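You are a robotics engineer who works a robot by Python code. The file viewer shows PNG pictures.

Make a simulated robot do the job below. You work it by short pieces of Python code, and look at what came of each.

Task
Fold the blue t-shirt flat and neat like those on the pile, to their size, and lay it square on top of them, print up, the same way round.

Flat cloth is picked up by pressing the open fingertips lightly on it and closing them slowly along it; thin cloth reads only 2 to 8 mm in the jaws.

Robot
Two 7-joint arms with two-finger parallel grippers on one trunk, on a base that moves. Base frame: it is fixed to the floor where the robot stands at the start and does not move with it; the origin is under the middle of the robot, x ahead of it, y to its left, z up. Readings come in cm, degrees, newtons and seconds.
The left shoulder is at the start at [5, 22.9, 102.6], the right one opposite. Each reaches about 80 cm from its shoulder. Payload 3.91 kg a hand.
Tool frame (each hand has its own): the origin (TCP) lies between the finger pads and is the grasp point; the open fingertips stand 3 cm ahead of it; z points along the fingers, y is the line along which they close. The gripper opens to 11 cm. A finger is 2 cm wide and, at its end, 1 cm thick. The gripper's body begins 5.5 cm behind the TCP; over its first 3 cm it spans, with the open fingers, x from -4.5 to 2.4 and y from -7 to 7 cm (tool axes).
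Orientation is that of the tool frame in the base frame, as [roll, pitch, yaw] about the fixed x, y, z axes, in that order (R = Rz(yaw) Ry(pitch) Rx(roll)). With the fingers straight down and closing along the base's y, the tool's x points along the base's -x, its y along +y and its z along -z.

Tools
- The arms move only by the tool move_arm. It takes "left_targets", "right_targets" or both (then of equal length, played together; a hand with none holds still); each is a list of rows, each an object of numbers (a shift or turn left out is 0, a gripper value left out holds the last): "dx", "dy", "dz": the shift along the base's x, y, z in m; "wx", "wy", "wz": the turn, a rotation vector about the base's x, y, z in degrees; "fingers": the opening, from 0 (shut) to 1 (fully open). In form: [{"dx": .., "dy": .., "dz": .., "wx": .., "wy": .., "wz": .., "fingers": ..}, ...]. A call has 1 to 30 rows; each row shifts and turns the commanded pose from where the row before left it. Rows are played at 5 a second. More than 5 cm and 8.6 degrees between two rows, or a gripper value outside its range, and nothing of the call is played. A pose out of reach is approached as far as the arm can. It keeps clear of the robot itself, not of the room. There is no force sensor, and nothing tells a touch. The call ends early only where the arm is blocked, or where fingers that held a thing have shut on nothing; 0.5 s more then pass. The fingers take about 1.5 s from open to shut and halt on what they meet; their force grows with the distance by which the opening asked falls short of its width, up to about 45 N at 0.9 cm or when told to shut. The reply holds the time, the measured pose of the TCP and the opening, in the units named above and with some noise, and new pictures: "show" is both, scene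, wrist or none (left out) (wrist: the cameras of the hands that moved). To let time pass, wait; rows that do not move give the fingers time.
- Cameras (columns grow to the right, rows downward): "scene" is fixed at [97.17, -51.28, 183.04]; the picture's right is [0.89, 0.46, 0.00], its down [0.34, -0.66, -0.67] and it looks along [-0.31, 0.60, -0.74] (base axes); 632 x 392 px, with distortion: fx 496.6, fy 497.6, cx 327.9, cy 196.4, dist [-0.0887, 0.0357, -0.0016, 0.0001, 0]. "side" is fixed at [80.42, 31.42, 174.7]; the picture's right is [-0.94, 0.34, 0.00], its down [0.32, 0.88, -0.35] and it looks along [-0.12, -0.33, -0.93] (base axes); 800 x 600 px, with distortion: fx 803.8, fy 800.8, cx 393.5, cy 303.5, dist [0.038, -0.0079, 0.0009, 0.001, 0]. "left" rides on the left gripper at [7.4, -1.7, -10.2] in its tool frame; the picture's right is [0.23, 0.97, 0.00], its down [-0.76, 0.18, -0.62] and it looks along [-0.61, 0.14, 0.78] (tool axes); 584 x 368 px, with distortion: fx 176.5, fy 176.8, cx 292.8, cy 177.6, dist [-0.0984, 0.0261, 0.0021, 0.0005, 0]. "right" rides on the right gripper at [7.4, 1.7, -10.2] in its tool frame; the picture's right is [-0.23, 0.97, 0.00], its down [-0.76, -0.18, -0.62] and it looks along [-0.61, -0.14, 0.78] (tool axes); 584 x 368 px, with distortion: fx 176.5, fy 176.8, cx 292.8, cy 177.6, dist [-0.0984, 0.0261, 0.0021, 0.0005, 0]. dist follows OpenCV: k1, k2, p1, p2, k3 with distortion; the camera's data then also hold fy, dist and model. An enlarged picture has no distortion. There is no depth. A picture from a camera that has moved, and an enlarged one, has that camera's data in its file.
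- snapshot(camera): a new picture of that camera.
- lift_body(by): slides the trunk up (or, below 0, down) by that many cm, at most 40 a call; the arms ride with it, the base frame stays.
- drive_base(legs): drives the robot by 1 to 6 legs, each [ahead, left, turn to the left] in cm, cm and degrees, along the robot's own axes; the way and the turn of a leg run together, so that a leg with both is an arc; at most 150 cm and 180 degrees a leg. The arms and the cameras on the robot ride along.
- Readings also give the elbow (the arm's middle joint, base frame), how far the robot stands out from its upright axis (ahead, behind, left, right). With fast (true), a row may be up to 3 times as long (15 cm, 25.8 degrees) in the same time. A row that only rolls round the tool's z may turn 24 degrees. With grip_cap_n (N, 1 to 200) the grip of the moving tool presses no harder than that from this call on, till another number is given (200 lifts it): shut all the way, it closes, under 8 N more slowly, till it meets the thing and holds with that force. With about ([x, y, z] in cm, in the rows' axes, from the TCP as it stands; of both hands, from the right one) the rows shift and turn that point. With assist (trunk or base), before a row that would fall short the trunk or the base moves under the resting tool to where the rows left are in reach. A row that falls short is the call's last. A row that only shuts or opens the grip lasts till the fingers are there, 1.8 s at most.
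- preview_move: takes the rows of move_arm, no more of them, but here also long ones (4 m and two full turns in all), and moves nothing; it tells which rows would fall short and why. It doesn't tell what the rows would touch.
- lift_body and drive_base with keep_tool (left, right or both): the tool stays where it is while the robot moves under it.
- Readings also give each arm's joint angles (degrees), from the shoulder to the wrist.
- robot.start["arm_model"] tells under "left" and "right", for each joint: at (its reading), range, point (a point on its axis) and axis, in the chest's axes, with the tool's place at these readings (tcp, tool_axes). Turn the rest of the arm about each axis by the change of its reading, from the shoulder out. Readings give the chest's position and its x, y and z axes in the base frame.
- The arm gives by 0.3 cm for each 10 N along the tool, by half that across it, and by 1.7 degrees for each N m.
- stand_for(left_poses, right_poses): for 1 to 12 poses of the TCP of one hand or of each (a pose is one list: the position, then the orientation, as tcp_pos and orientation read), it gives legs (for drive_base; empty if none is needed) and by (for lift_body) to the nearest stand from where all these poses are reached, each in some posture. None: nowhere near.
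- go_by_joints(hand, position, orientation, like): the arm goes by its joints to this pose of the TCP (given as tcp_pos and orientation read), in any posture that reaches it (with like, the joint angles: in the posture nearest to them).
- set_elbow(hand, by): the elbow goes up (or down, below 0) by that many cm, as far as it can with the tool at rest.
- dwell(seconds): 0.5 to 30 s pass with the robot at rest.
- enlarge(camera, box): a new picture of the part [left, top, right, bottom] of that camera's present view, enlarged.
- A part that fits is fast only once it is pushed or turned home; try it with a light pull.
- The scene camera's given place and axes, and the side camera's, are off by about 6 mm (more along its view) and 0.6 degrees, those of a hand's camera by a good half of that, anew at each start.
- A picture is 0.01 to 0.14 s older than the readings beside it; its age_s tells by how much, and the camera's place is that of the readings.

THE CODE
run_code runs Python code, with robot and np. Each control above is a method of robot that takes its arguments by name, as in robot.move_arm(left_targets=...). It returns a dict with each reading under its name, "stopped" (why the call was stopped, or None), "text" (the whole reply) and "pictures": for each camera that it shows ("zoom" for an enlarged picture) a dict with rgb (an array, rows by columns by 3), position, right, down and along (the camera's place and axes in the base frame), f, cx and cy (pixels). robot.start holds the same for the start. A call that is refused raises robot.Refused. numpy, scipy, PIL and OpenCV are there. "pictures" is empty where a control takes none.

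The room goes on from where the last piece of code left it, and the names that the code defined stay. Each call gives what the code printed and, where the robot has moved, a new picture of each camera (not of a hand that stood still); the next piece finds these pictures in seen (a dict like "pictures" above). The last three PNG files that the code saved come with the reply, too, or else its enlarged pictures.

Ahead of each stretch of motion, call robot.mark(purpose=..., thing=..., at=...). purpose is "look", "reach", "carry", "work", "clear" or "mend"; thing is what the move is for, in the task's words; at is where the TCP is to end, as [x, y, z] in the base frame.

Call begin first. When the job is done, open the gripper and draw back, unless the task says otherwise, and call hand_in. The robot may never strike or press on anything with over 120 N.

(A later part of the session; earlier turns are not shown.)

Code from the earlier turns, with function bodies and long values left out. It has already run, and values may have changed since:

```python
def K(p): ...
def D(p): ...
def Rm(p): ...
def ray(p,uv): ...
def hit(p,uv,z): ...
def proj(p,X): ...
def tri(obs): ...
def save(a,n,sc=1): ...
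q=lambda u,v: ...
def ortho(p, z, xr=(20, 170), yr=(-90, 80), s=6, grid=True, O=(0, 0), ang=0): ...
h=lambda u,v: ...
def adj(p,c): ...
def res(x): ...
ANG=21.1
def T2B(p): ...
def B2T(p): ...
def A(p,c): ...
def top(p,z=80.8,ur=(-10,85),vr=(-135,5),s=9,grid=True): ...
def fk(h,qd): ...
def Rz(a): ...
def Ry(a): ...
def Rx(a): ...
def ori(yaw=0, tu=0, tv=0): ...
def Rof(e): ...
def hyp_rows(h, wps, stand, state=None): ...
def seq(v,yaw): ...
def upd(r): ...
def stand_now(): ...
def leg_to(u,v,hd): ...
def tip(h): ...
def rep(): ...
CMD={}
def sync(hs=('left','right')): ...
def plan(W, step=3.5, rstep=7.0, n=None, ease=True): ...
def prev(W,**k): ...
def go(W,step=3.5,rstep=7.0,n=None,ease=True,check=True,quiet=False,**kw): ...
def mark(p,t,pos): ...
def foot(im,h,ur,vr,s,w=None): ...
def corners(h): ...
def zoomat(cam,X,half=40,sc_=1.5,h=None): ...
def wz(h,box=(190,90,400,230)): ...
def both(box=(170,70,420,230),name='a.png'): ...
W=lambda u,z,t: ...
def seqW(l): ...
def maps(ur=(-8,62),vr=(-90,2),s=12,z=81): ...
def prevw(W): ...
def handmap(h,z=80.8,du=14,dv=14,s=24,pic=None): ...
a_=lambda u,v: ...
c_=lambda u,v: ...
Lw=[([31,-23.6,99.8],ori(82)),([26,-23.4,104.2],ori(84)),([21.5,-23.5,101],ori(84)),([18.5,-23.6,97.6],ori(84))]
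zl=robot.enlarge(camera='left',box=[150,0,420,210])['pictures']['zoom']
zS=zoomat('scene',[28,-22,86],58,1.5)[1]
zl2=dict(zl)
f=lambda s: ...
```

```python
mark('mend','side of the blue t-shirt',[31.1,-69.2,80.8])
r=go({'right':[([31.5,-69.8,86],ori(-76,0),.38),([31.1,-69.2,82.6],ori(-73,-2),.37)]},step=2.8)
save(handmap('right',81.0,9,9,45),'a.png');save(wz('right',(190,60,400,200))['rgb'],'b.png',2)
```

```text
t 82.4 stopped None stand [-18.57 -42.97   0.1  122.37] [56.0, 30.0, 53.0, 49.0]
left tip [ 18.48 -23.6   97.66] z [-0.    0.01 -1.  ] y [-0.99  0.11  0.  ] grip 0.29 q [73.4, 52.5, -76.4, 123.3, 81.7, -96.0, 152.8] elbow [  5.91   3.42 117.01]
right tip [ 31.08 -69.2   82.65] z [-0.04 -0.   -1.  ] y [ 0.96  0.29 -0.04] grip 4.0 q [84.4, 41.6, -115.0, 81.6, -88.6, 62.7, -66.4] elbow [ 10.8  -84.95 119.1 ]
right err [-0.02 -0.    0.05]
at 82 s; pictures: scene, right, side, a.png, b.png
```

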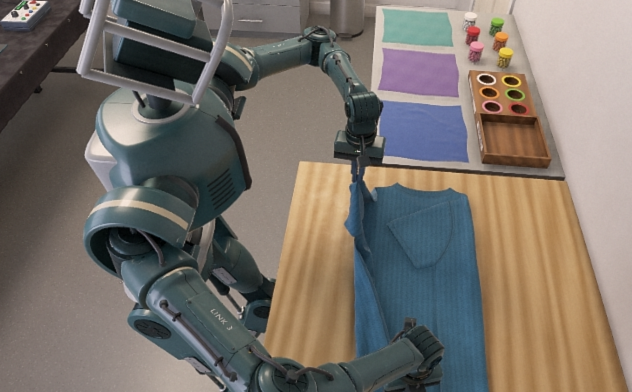

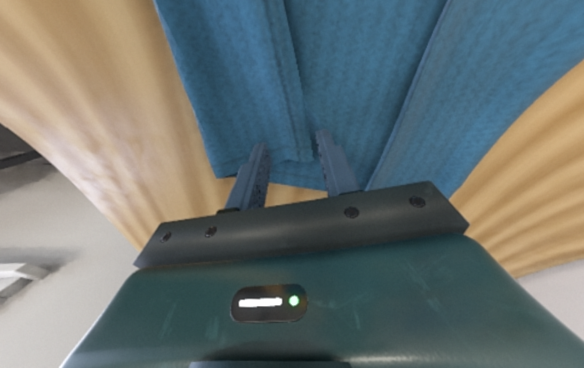

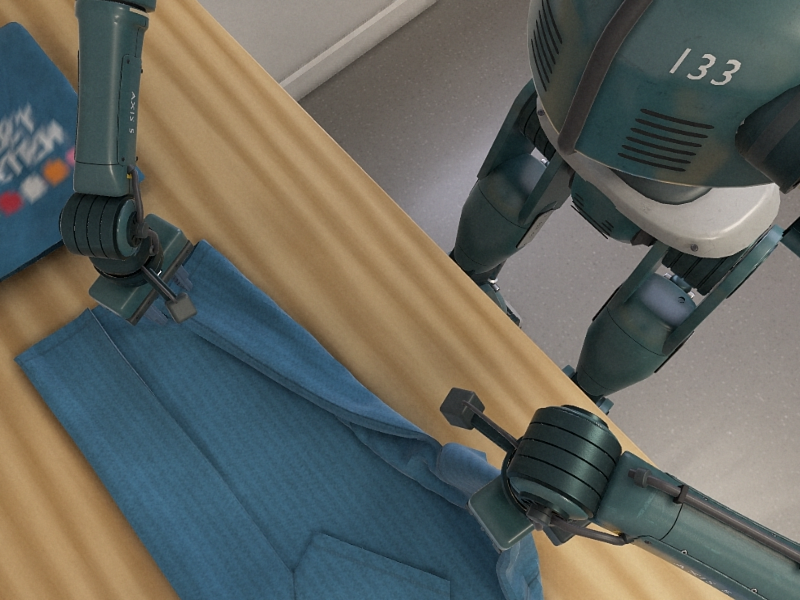

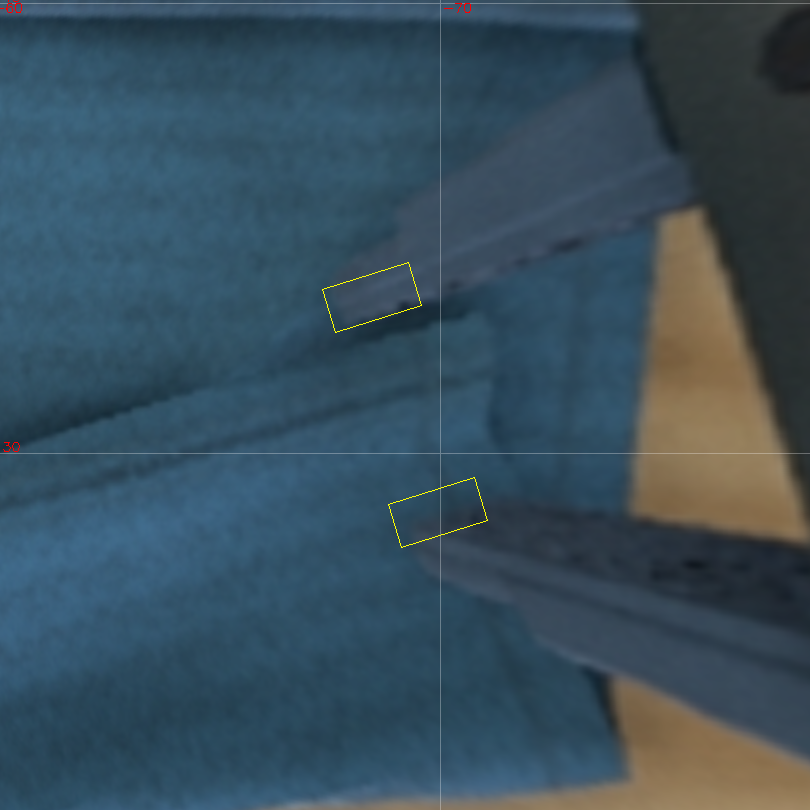

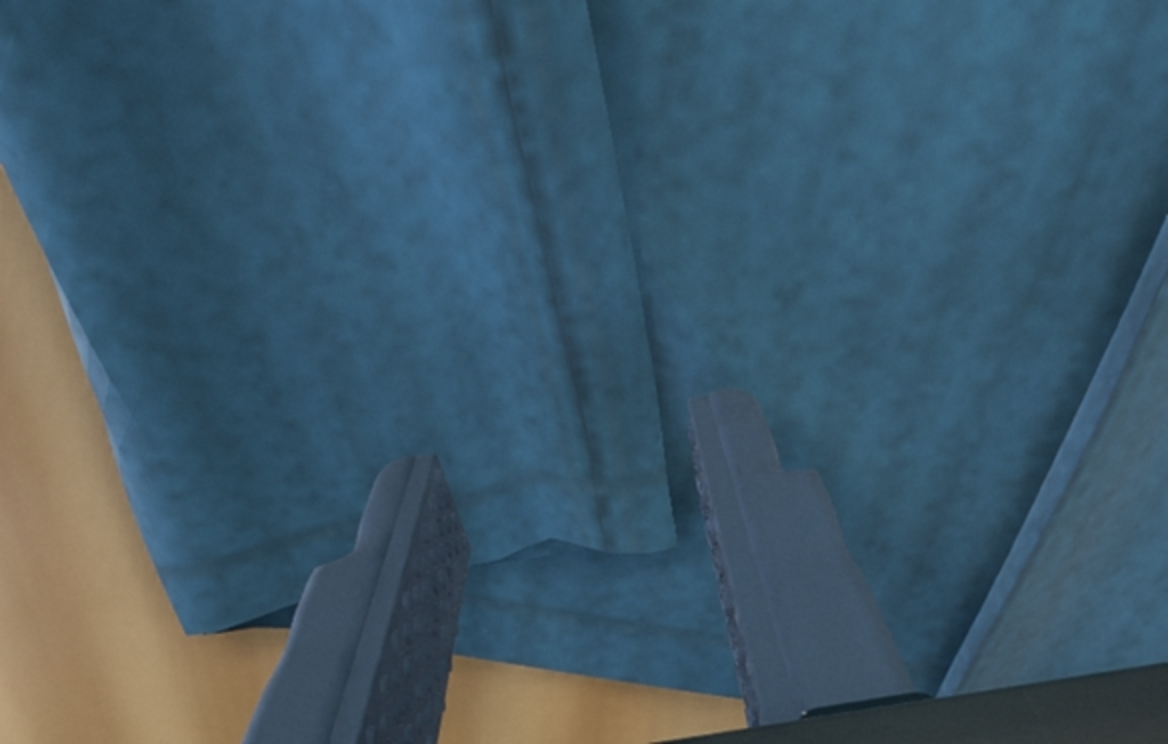

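```python
z=80.85
r=go({'right':[([31.2,-68.8,z],None)]},n=3,quiet=True)
for i in range(5):
    if tip('right')[0][2]-z>.09: break
    z-=.15;r=go({'right':[([31.2,-68.8,z],None)]},n=1,quiet=True,check=False)
print(z);rep();save(wz('right',(190,60,400,200))['rgb'],'b.png',2)
```

```text
right err [ 0.01 -0.03  0.04]
right err [ 0.01 -0.04 -0.01]
right err [-0.01 -0.03  0.07]
right err [-0.   -0.03  0.08]
right err [ 0.   -0.03  0.18]
80.24999999999997
t 85.7 stopped None stand [-18.59 -42.96   0.1  122.42] [56.0, 30.0, 53.0, 48.0]
left tip [ 18.46 -23.59  97.66] z [-0.    0.01 -1.  ] y [-0.99  0.11  0.  ] grip 0.29 q [73.3, 52.5, -76.5, 123.3, 81.6, -95.9, 152.8] elbow [  5.91   3.42 117.01]
right tip [ 31.2  -68.83  80.43] z [-0.04 -0.   -1.  ] y [ 0.96  0.29 -0.03] grip 4.0 q [82.4, 39.2, -116.6, 78.6, -88.4, 59.8, -66.7] elbow [ 11.43 -83.91 118.21]
at 86 s; pictures: scene, right, side, b.png
```

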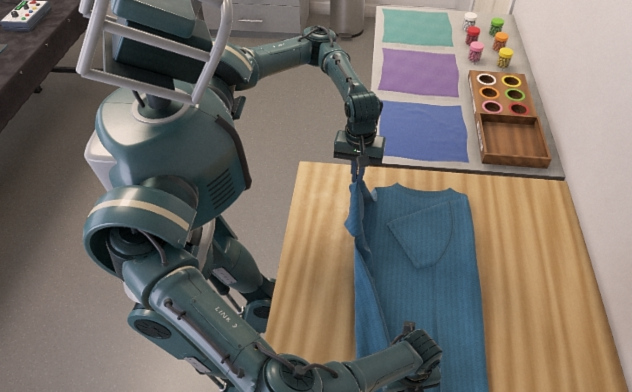

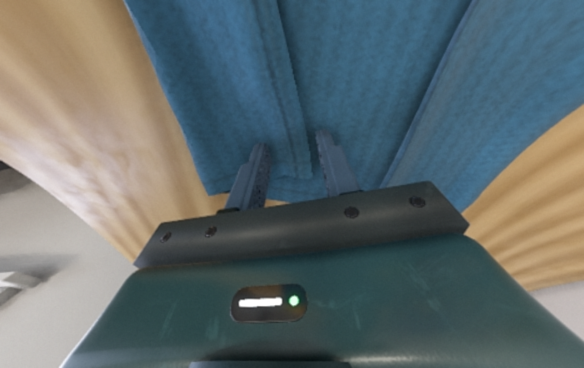

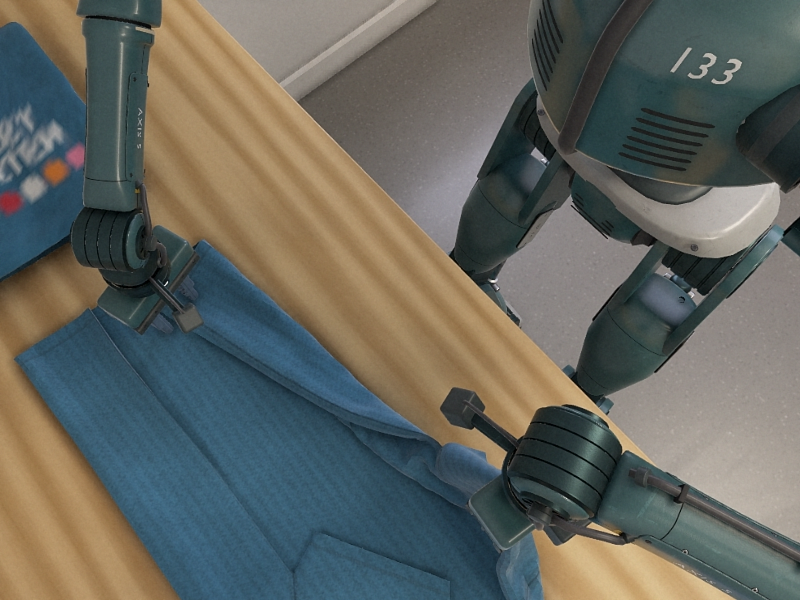

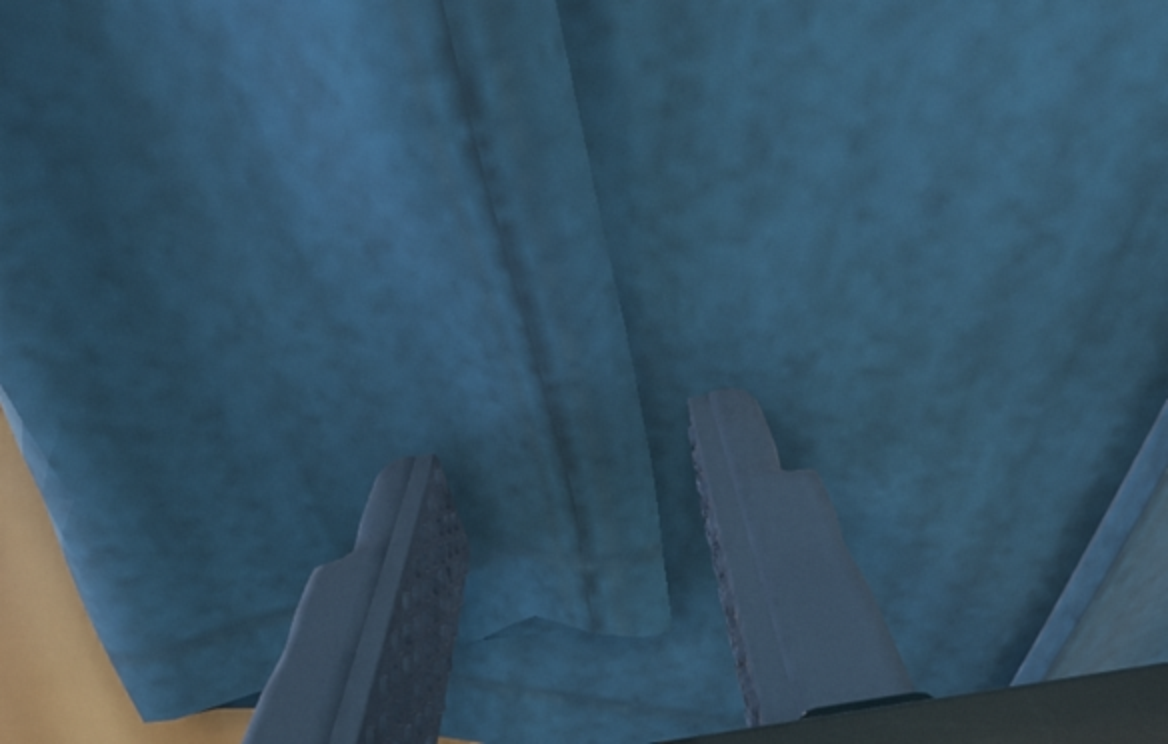

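```python
n=np.array([np.cos(np.radians(17)),np.sin(np.radians(17)),0]);c0=np.array([31.2,-68.8,80.45])
o,e=plan({'right':[(c0,ori(-73,-.3))]},n=1);CMD.update(e)
o2,e2=plan({'right':[(c0-1.85*n,None,0)]},n=7,ease=False)
r=upd(robot.move_arm(right_targets=o['right_targets']+o2['right_targets']));CMD.update(e2);rep()
save(wz('right',(190,60,400,200))['rgb'],'b.png',2)
```

```text
t 87.7 stopped None stand [-18.57 -42.95   0.1  122.42] [54.0, 30.0, 53.0, 50.0]
left tip [ 18.47 -23.58  97.65] z [-0.    0.01 -1.  ] y [-0.99  0.11  0.  ] grip 0.29 q [73.3, 52.5, -76.5, 123.3, 81.6, -95.9, 152.8] elbow [  5.91   3.42 117.01]
right tip [ 29.4  -69.32  80.52] z [-0.01 -0.   -1.  ] y [ 0.96  0.29 -0.01] grip 0.4 q [83.4, 43.1, -117.9, 85.5, -92.6, 57.8, -62.5] elbow [ 10.25 -85.59 118.69]
at 88 s; pictures: scene, right, side, b.png
```

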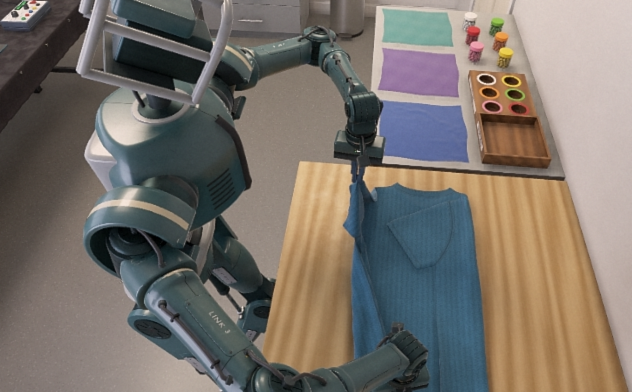

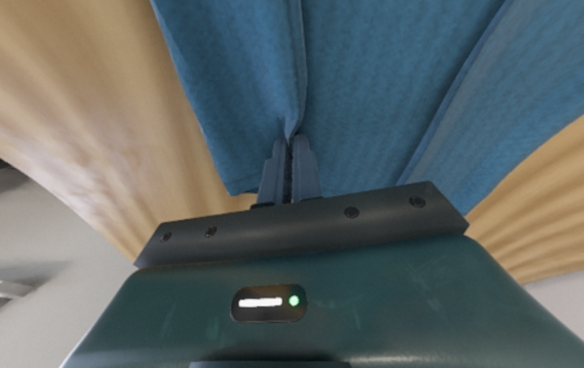

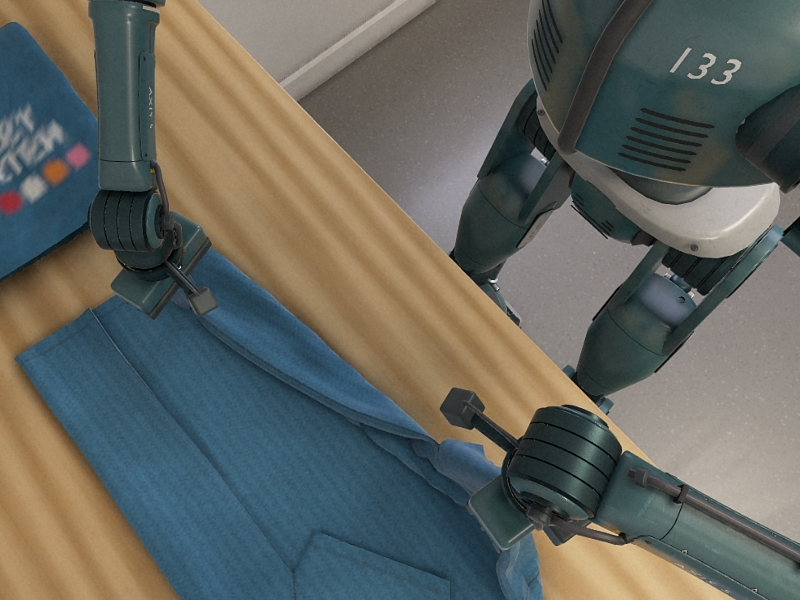

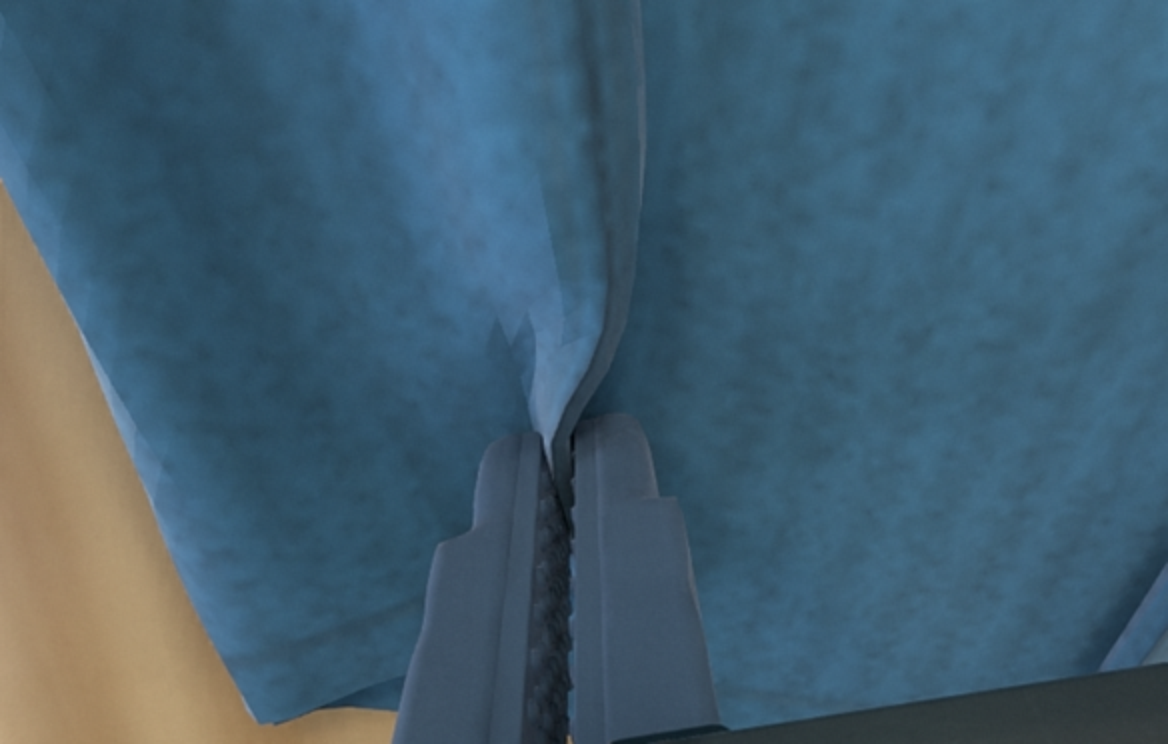

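```python
mark('mend','side of the blue t-shirt',[3.8,-23.6,86])
Lw=[([17.5,-23.6,97.6],ori(85)),([13,-23.6,95],ori(88)),([8,-23.6,90.5],ori(92)),([3.8,-23.6,85.5],ori(97))]
Rw=[([27.5,-71,84],ori(-80)),([23,-73,86.8],ori(-86)),([18,-73.7,85.3],ori(-90)),([15.2,-73.8,82.2],ori(-90))]
r=go({'left':Lw,'right':Rw},step=2.0)
maps(z=81.0,ur=(-2,54),vr=(-82,0),s=13)
```

```text
t 91.4 stopped None stand [-18.55 -42.97   0.1  122.52] [39.0, 30.0, 54.0, 58.0]
left tip [  3.8  -23.58  85.58] z [-0.    0.01 -1.  ] y [-0.99 -0.12  0.  ] grip 0.29 q [25.6, 56.9, -64.7, 142.7, 45.7, -95.4, 172.6] elbow [ -5.08   5.   106.3 ]
right tip [ 15.15 -73.76  82.29] z [ 0.  0. -1.] y [1. 0. 0.] grip 0.4 q [86.6, 67.8, -124.2, 118.1, -111.1, 58.4, -33.1] elbow [ -0.12 -93.81 120.61]
left err [0.   0.02 0.08]
right err [-0.05  0.04  0.09]
at 92 s; pictures: scene, right, left, side, a.png, b.png
```

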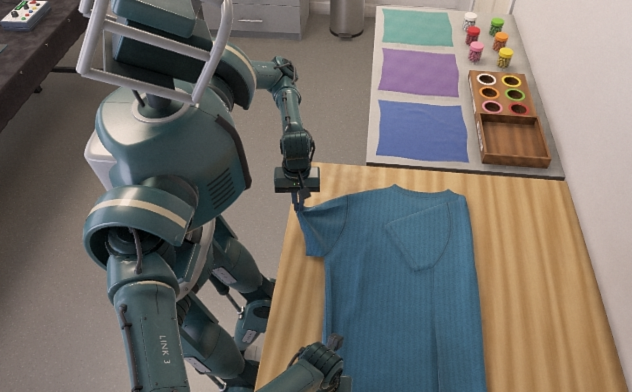

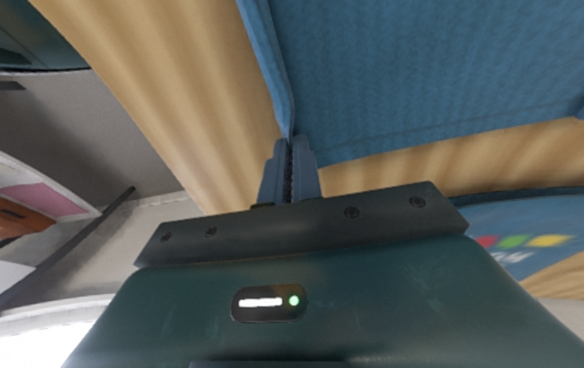

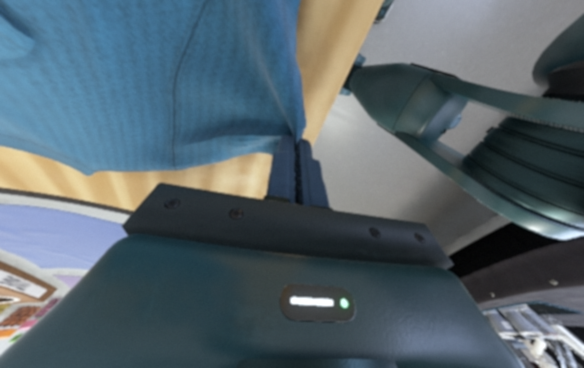

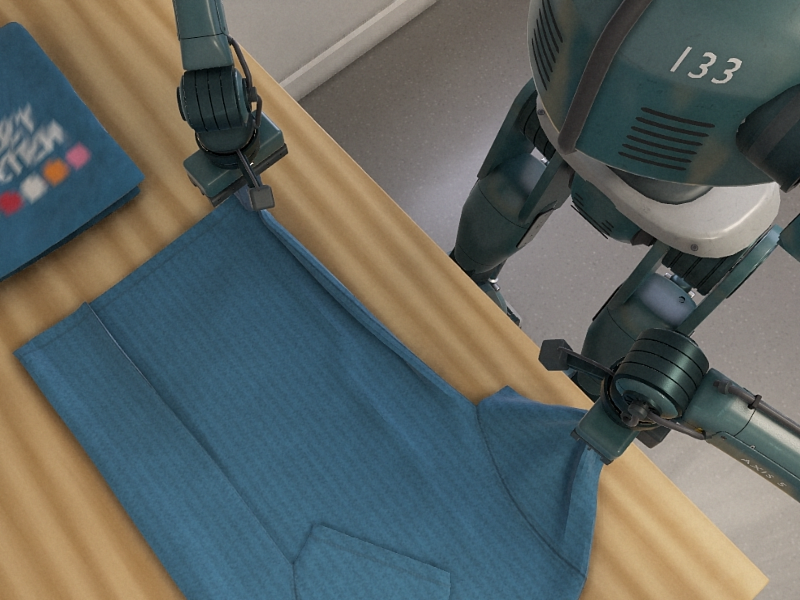

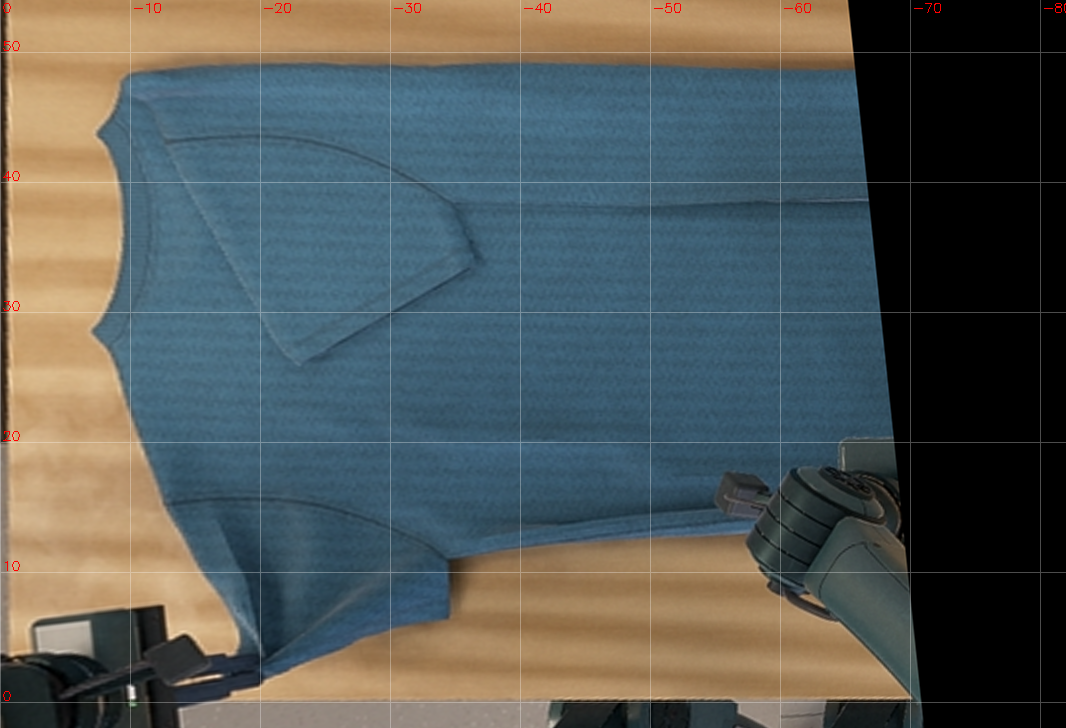

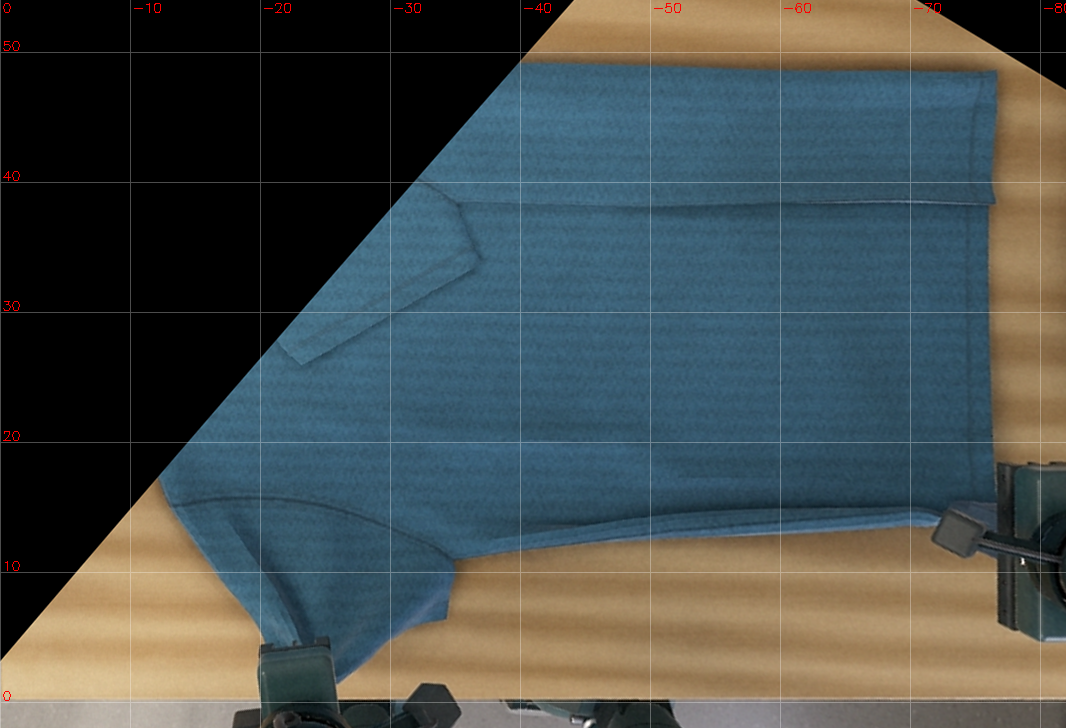

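```python
mark('work','side of the blue t-shirt',[38.3,-23.8,84.2])
Lw=[([10.5,-23.7,90.2],ori(92)),([16.5,-23.8,93.8],ori(88)),([21.5,-23.9,95.2],ori(84)),([27,-23.9,92.2],ori(78)),([33,-23.9,87.5],ori(72,-3)),([38.3,-23.8,84.2],ori(66,-8))]
Rw=[([15.4,-74.0,82.4],ori(-90)),([17.3,-74.1,84],ori(-90)),([21.3,-74.1,85.8],ori(-90,-4)),([25.3,-74.1,84],ori(-90,-12)),([26.8,-74.1,82.6],ori(-90,-20)),([27.4,-74.0,82.1],ori(-90,-25))]
r=go({'left':Lw,'right':Rw},step=2.0)
maps(z=81.3,ur=(10,54),vr=(-82,0),s=14)
save(zoomat('scene',[33,-23,82],48,1.4)[0],'c.png')
```

```text
t 96.7 stopped None stand [-18.56 -42.97   0.1  122.6 ] [65.0, 30.0, 38.0, 47.0]
left tip [ 38.33 -23.72  84.22] z [-0.13 -0.   -0.99] y [-0.91  0.4   0.12] grip 0.29 q [63.6, 17.3, -65.0, 47.4, 64.0, -91.3, 91.7] elbow [ 13.61 -12.39 109.9 ]
right tip [ 27.41 -73.91  82.2 ] z [-0.43 -0.   -0.9 ] y [ 0.9  -0.   -0.43] grip 0.4 q [80.0, 36.0, -115.3, 60.1, -71.2, 82.5, -69.6] elbow [ 12.23 -82.39 117.21]
left err [0.03 0.08 0.02]
right err [0.01 0.09 0.1 ]
at 97 s; pictures: scene, right, left, side, a.png, b.png, c.png
```

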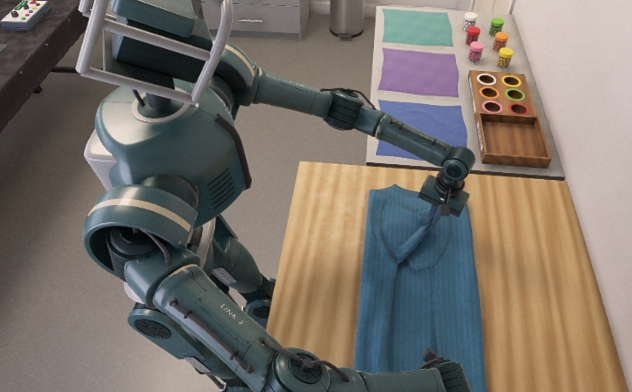

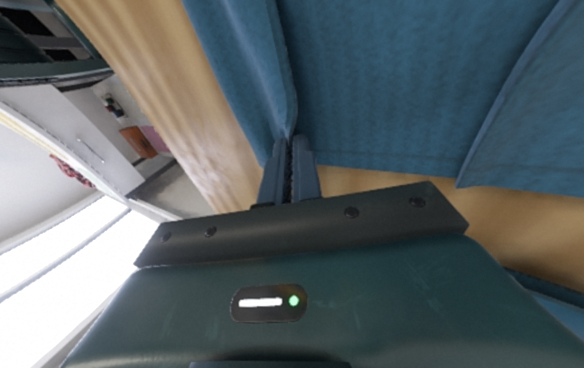

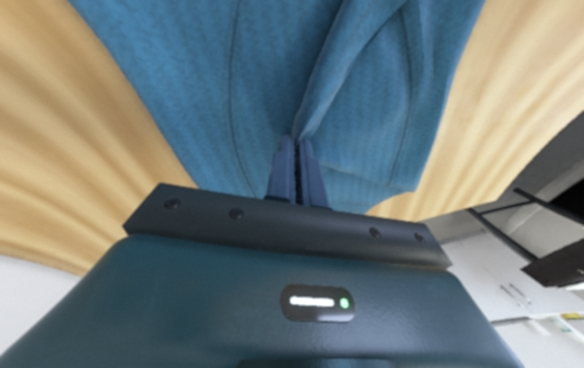

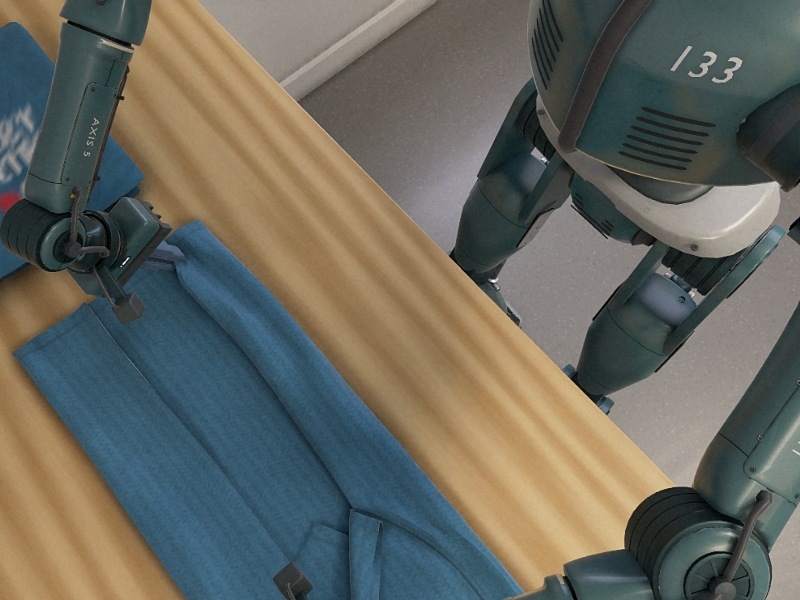

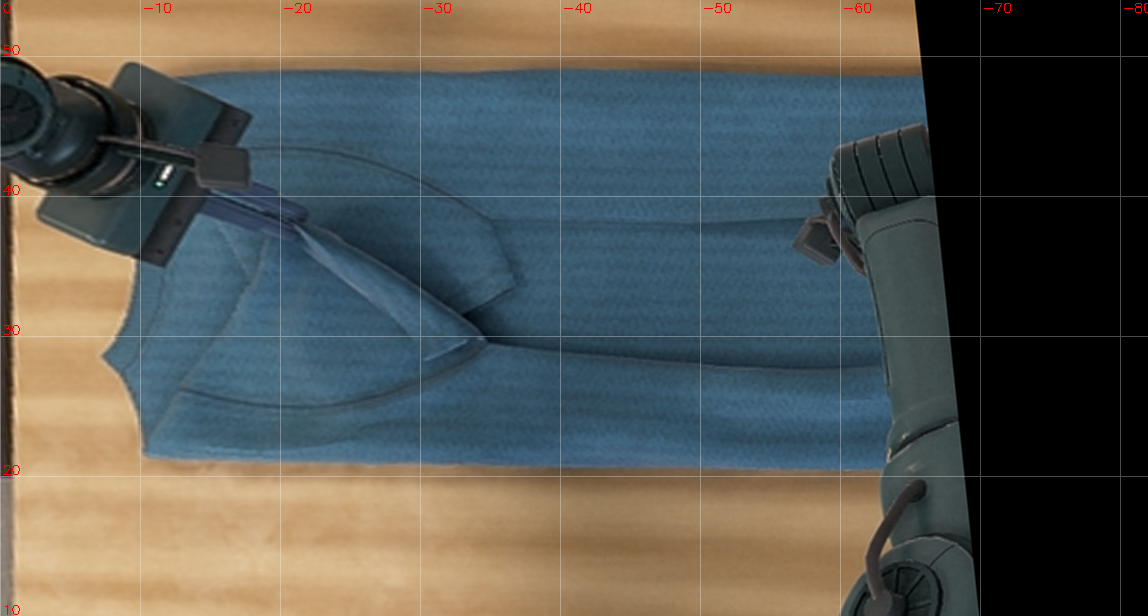

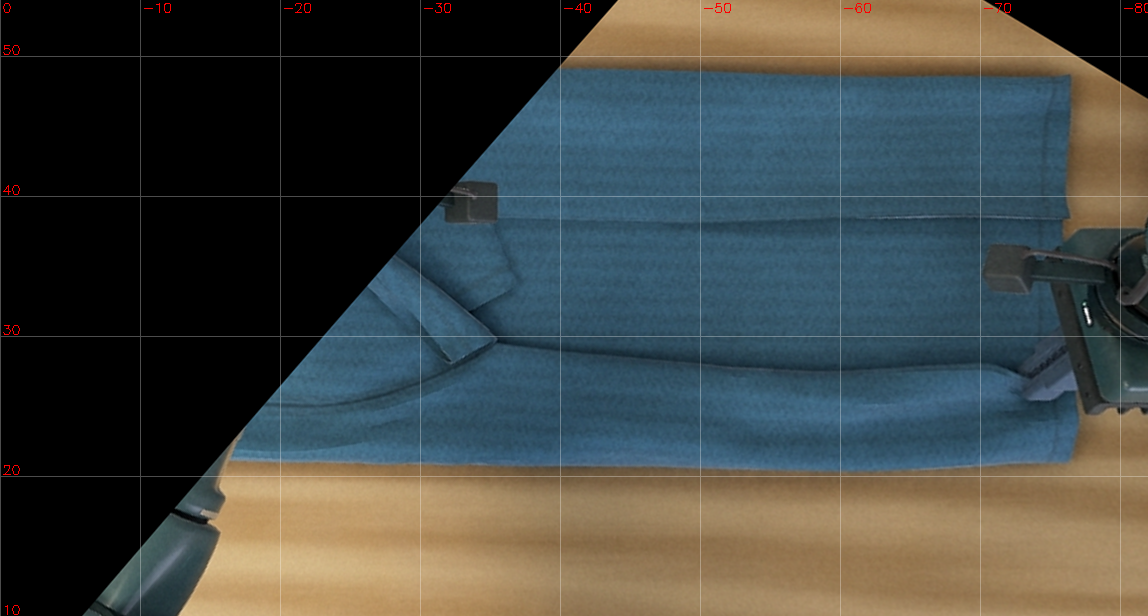

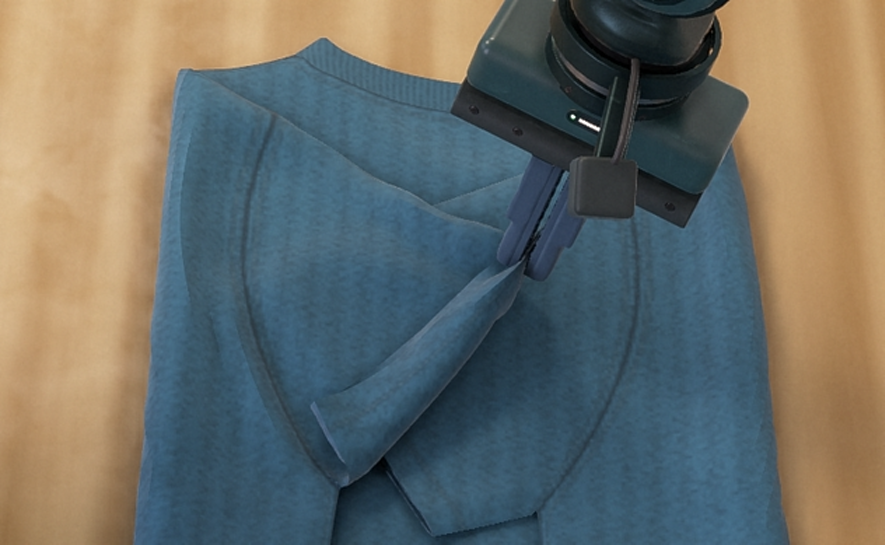

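```python
mark('work','side of the blue t-shirt',[39.8,-23.7,82.7])
r=go({'left':[([39.8,-23.7,82.7],ori(64,-10))],'right':[([28.5,-74.0,82.9],ori(-90,8))]},n=5,quiet=True)
mark('clear','blue t-shirt',[40,-26,92])
r=go({'left':[([40.8,-24.1,83.1],ori(64,-4),.4)],'right':[([29.7,-74.0,83.0],ori(-90,8),.42)]},n=4,ease=False,quiet=True)
r=go({'left':[([41.3,-24.3,87],ori(62,2)),([40,-27,93],ori(50,6))],'right':[([30,-74,87],ori(-88,6)),([29,-74.5,92],ori(-75,4))]},step=3)
maps(z=81.3,ur=(10,54),vr=(-82,0),s=14)
save(zoomat('scene',[33,-23,82],48,1.4)[0],'c.png')
```

```text
Traceback (most recent call last):
  File "code55", line 3, in <module>
    r=go({'left':[([39.8,-23.7,82.7],ori(64,-10))],'right':[([28.5,-74.0,82.9],ori(-90,8))]},n=5,quiet=True)
  File "code14", line 40, in go
    r=upd(robot.move_arm(**o,**kw));CMD.update(e)
          ~~~~~~~~~~~~~~^^^^^^^^^^
Refused: row 3 steps farther than a row can; nothing moved
at 97 s; pictures: scene, side
```

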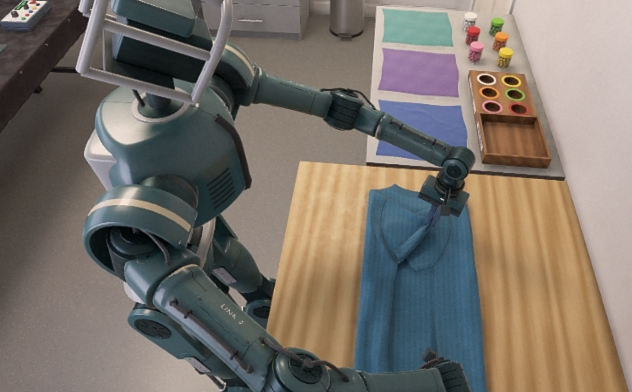

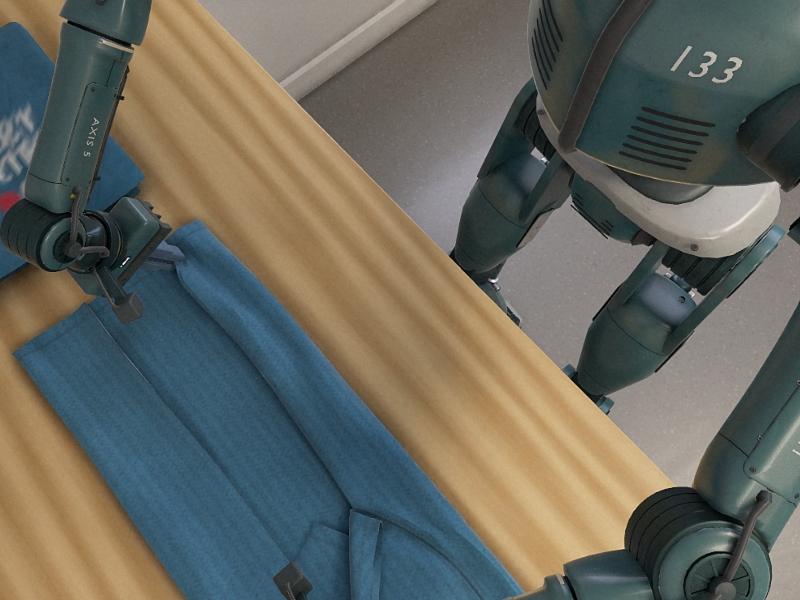

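```python
mark('work','side of the blue t-shirt',[39.8,-23.7,82.7])
r=go({'left':[([39.8,-23.7,82.7],ori(64,-10))],'right':[([28.5,-74.0,82.9],ori(-90,5))]},quiet=True)
mark('clear','blue t-shirt',[40,-27,93])
r=go({'left':[([40.8,-24.1,83.1],ori(64,-4),.4)],'right':[([29.7,-74.0,83.0],ori(-90,5),.42)]},n=4,ease=False,quiet=True)
r=go({'left':[([41.3,-24.3,87],ori(62,2)),([40,-27,93],ori(50,6))],'right':[([30,-74,87],ori(-88,5)),([29,-74.5,92],ori(-75,4))]},step=3)
maps(z=81.3,ur=(10,54),vr=(-82,0),s=14)
save(zoomat('scene',[33,-23,82],48,1.4)[0],'c.png')
```

```text
left err [-0.01  0.04  0.01]
right err [-0.05  0.08  0.08]
left err [0.   0.05 0.04]
right err [-0.01  0.04  0.07]
t 101.9 stopped None stand [-18.56 -42.97   0.1  122.59] [63.0, 30.0, 41.0, 55.0]
left tip [ 39.99 -26.94  93.01] z [ 0.11 -0.   -0.99] y [-0.76  0.64 -0.08] grip 4.39 q [68.2, 23.8, -66.1, 69.7, 62.4, -91.4, 89.8] elbow [ 13.59  -9.07 112.5 ]
right tip [ 29.   -74.44  92.1 ] z [ 0.07  0.   -1.  ] y [0.96 0.26 0.07] grip 4.64 q [97.8, 58.2, -116.1, 99.2, -91.8, 66.9, -63.8] elbow [  4.41 -91.18 124.09]
left err [-0.01  0.06  0.01]
right err [0.   0.06 0.1 ]
at 102 s; pictures: scene, right, left, side, a.png, b.png, c.png
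```

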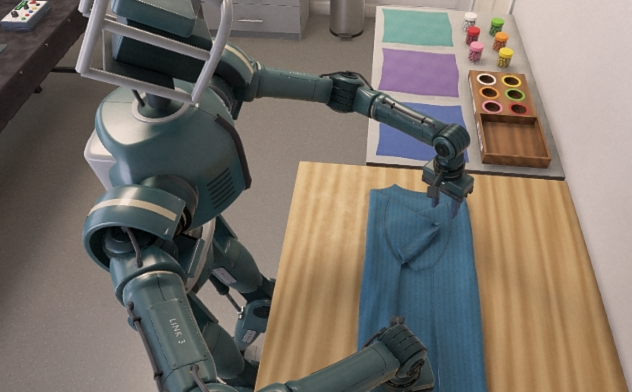

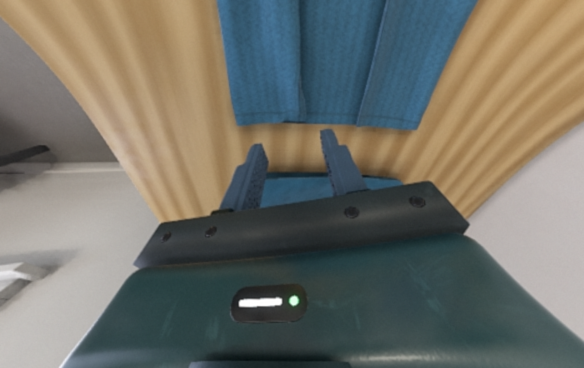

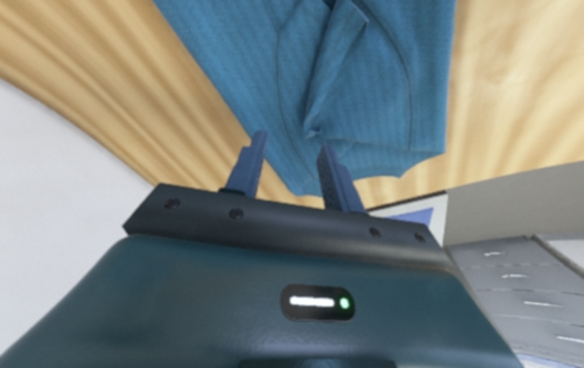

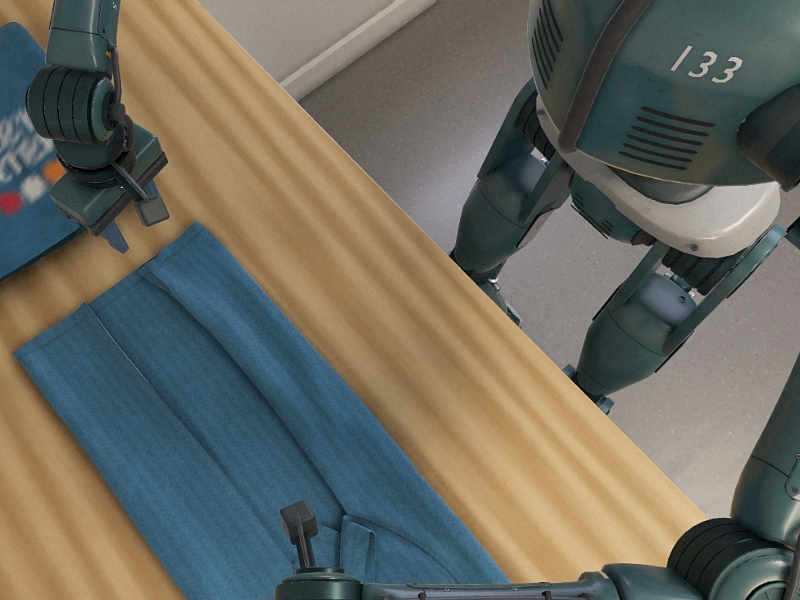

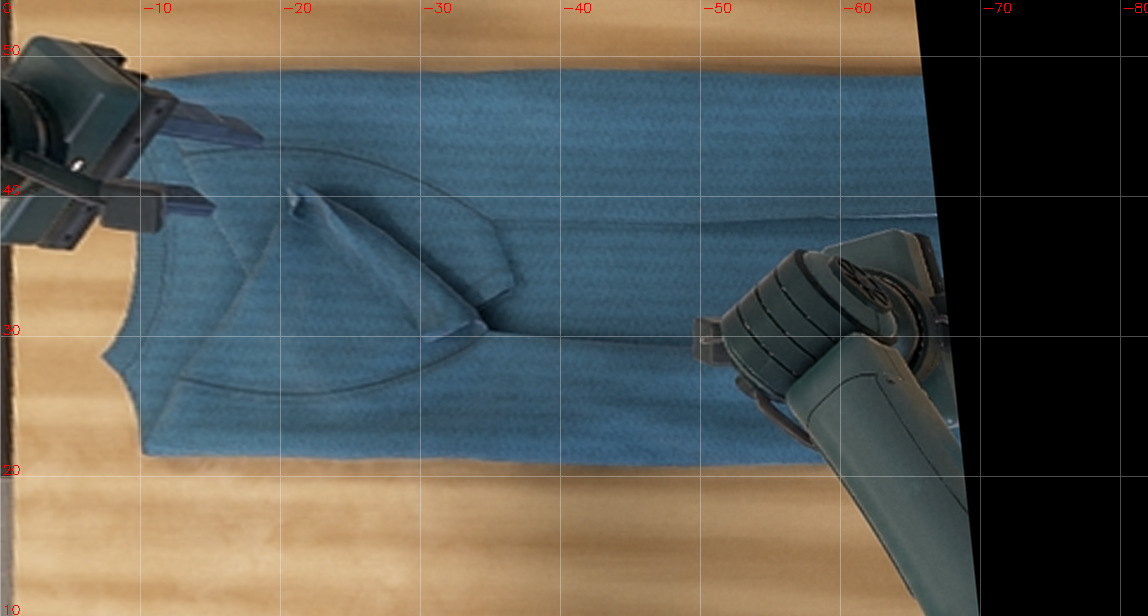

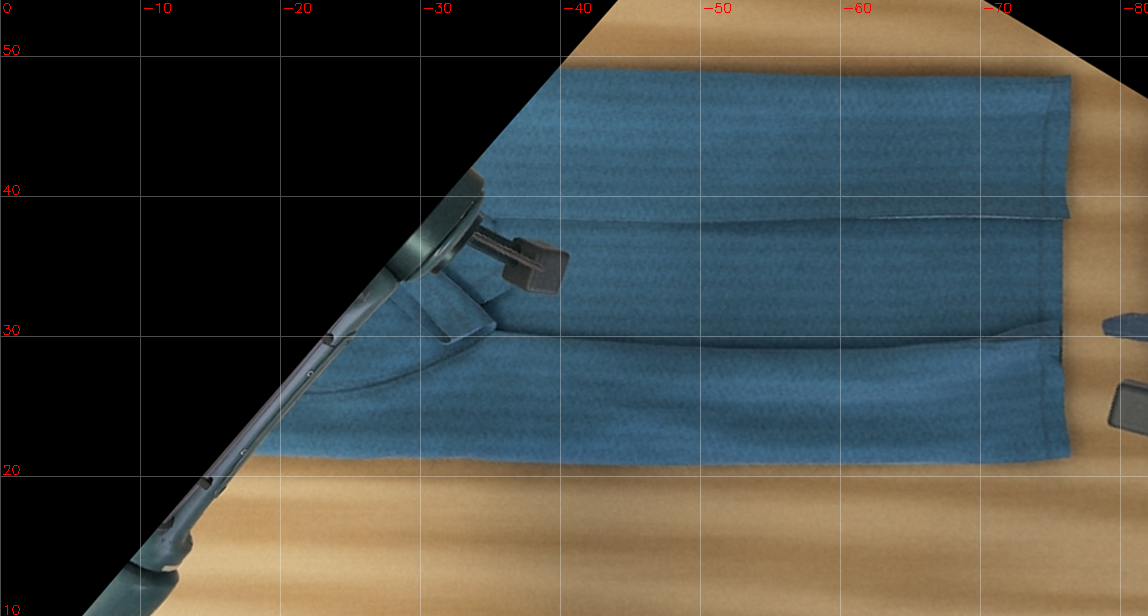

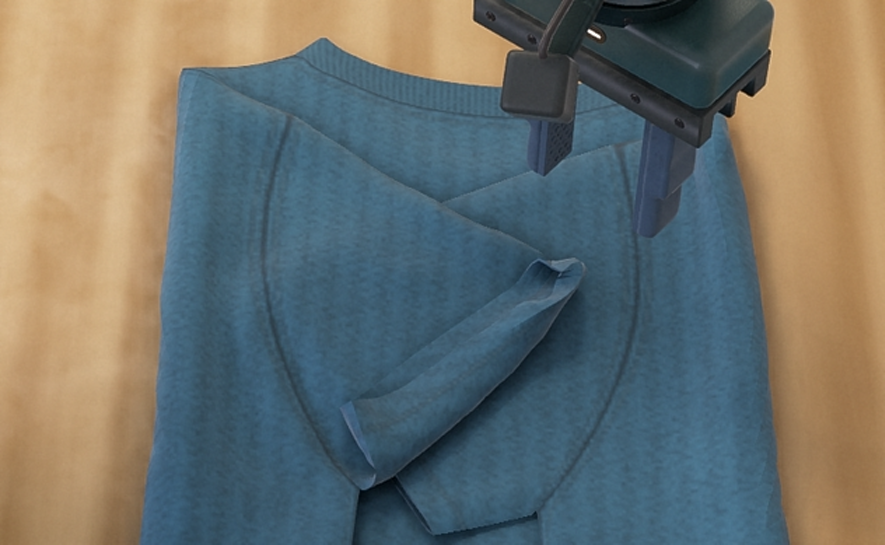

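```python
def pv(L,R,st): 
    t=robot.preview_move(left_targets=hyp_rows('left',L,st),right_targets=hyp_rows('right',R,st))['text'];return t
def pair(l,uL=45.7,uR=25.7,tuL=18,tuR=18):
    L=[];R=[]
    for w in l:
        v,z,tv,st=w
        L.append(([uL,v,z],ori(0,tuL,tv),st));R.append(([uR,v,z],ori(0,tuR,tv),st))
    return L,R
for hd,ur,vA,vB in ((-20,-19.5,-64,-28),(-25,-20.5,-60,-24),(-30,-21.5,-57,-21)):
  for tu in (15,22):
    SA=(ur,vA,hd,122.5);SB=(ur,vB,hd,122.5)
    L,R=pair([(-74,90,0,SA),(-74,80.3,0,SA),(-72,80.3,0,SA),(-60,93,0,SA),(-24,93,0,SB),(-13.8,83,0,SB),(-11,84,0,SB),(-14,90,0,SB),(-40,90,0,SB),(-40,80.5,0,SB),(-35,100,-10,SB),(-28,118,-20,SB)],tuL=tu,tuR=tu)
    print(hd,tu,pv(L,R,SA)[:420],'\n')
```

```text
-20 15 right hand would fall short: row 6, 7, 8, 9 (row 6: joint 2 at its end (1 is at the shoulder); short by 8.7 cm and 0.0 degrees; another posture of the arm reaches the last pose; with assist the robot looks for a place from which the rows are in reach) 

-20 22 right hand would fall short: row 6, 7, 8, 9 (row 6: joint 2 at its end (1 is at the shoulder); short by 7.2 cm and 0.0 degrees; another posture of the arm reaches the last pose; with assist the robot looks for a place from which the rows are in reach) 

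-25 15 left hand would fall short: row 10 (row 10: the arm is stretched; short by 0.6 cm and 0.0 degrees; another posture of the arm reaches the last pose; with assist the robot looks for a place from which the rows are in reach)
right hand would fall short: row 6, 7, 8, 9 (row 6: joint 2 at its end (1 is at the shoulder); short by 8.4 cm and 0.0 degrees; another posture of the arm reaches the last pose; with assist the rob 

-25 22 right hand would fall short: row 6, 7, 8 (row 6: joint 2 at its end (1 is at the shoulder); short by 6.6 cm and 0.0 degrees; another posture of the arm reaches the last pose; with assist the robot looks for a place from which the rows are in reach) 

-30 15 left hand would fall short: row 10 (row 10: the arm is stretched; short by 2.2 cm and 0.0 degrees; another posture of the arm reaches the last pose; with assist the robot looks for a place from which the rows are in reach)
right hand would fall short: row 6, 7, 8, 9, 12 (row 6: joint 2 at its end (1 is at the shoulder); short by 9.9 cm and 0.0 degrees; the last pose is in reach with the trunk moved by 5.0 cm; with as 

-30 22 right hand would fall short: row 6, 7, 8, 9 (row 6: joint 2 at its end (1 is at the shoulder); short by 7.5 cm and 0.0 degrees; another posture of the arm reaches the last pose; with assist the robot looks for a place from which the rows are in reach)
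at 102 s; pictures: scene, side
```

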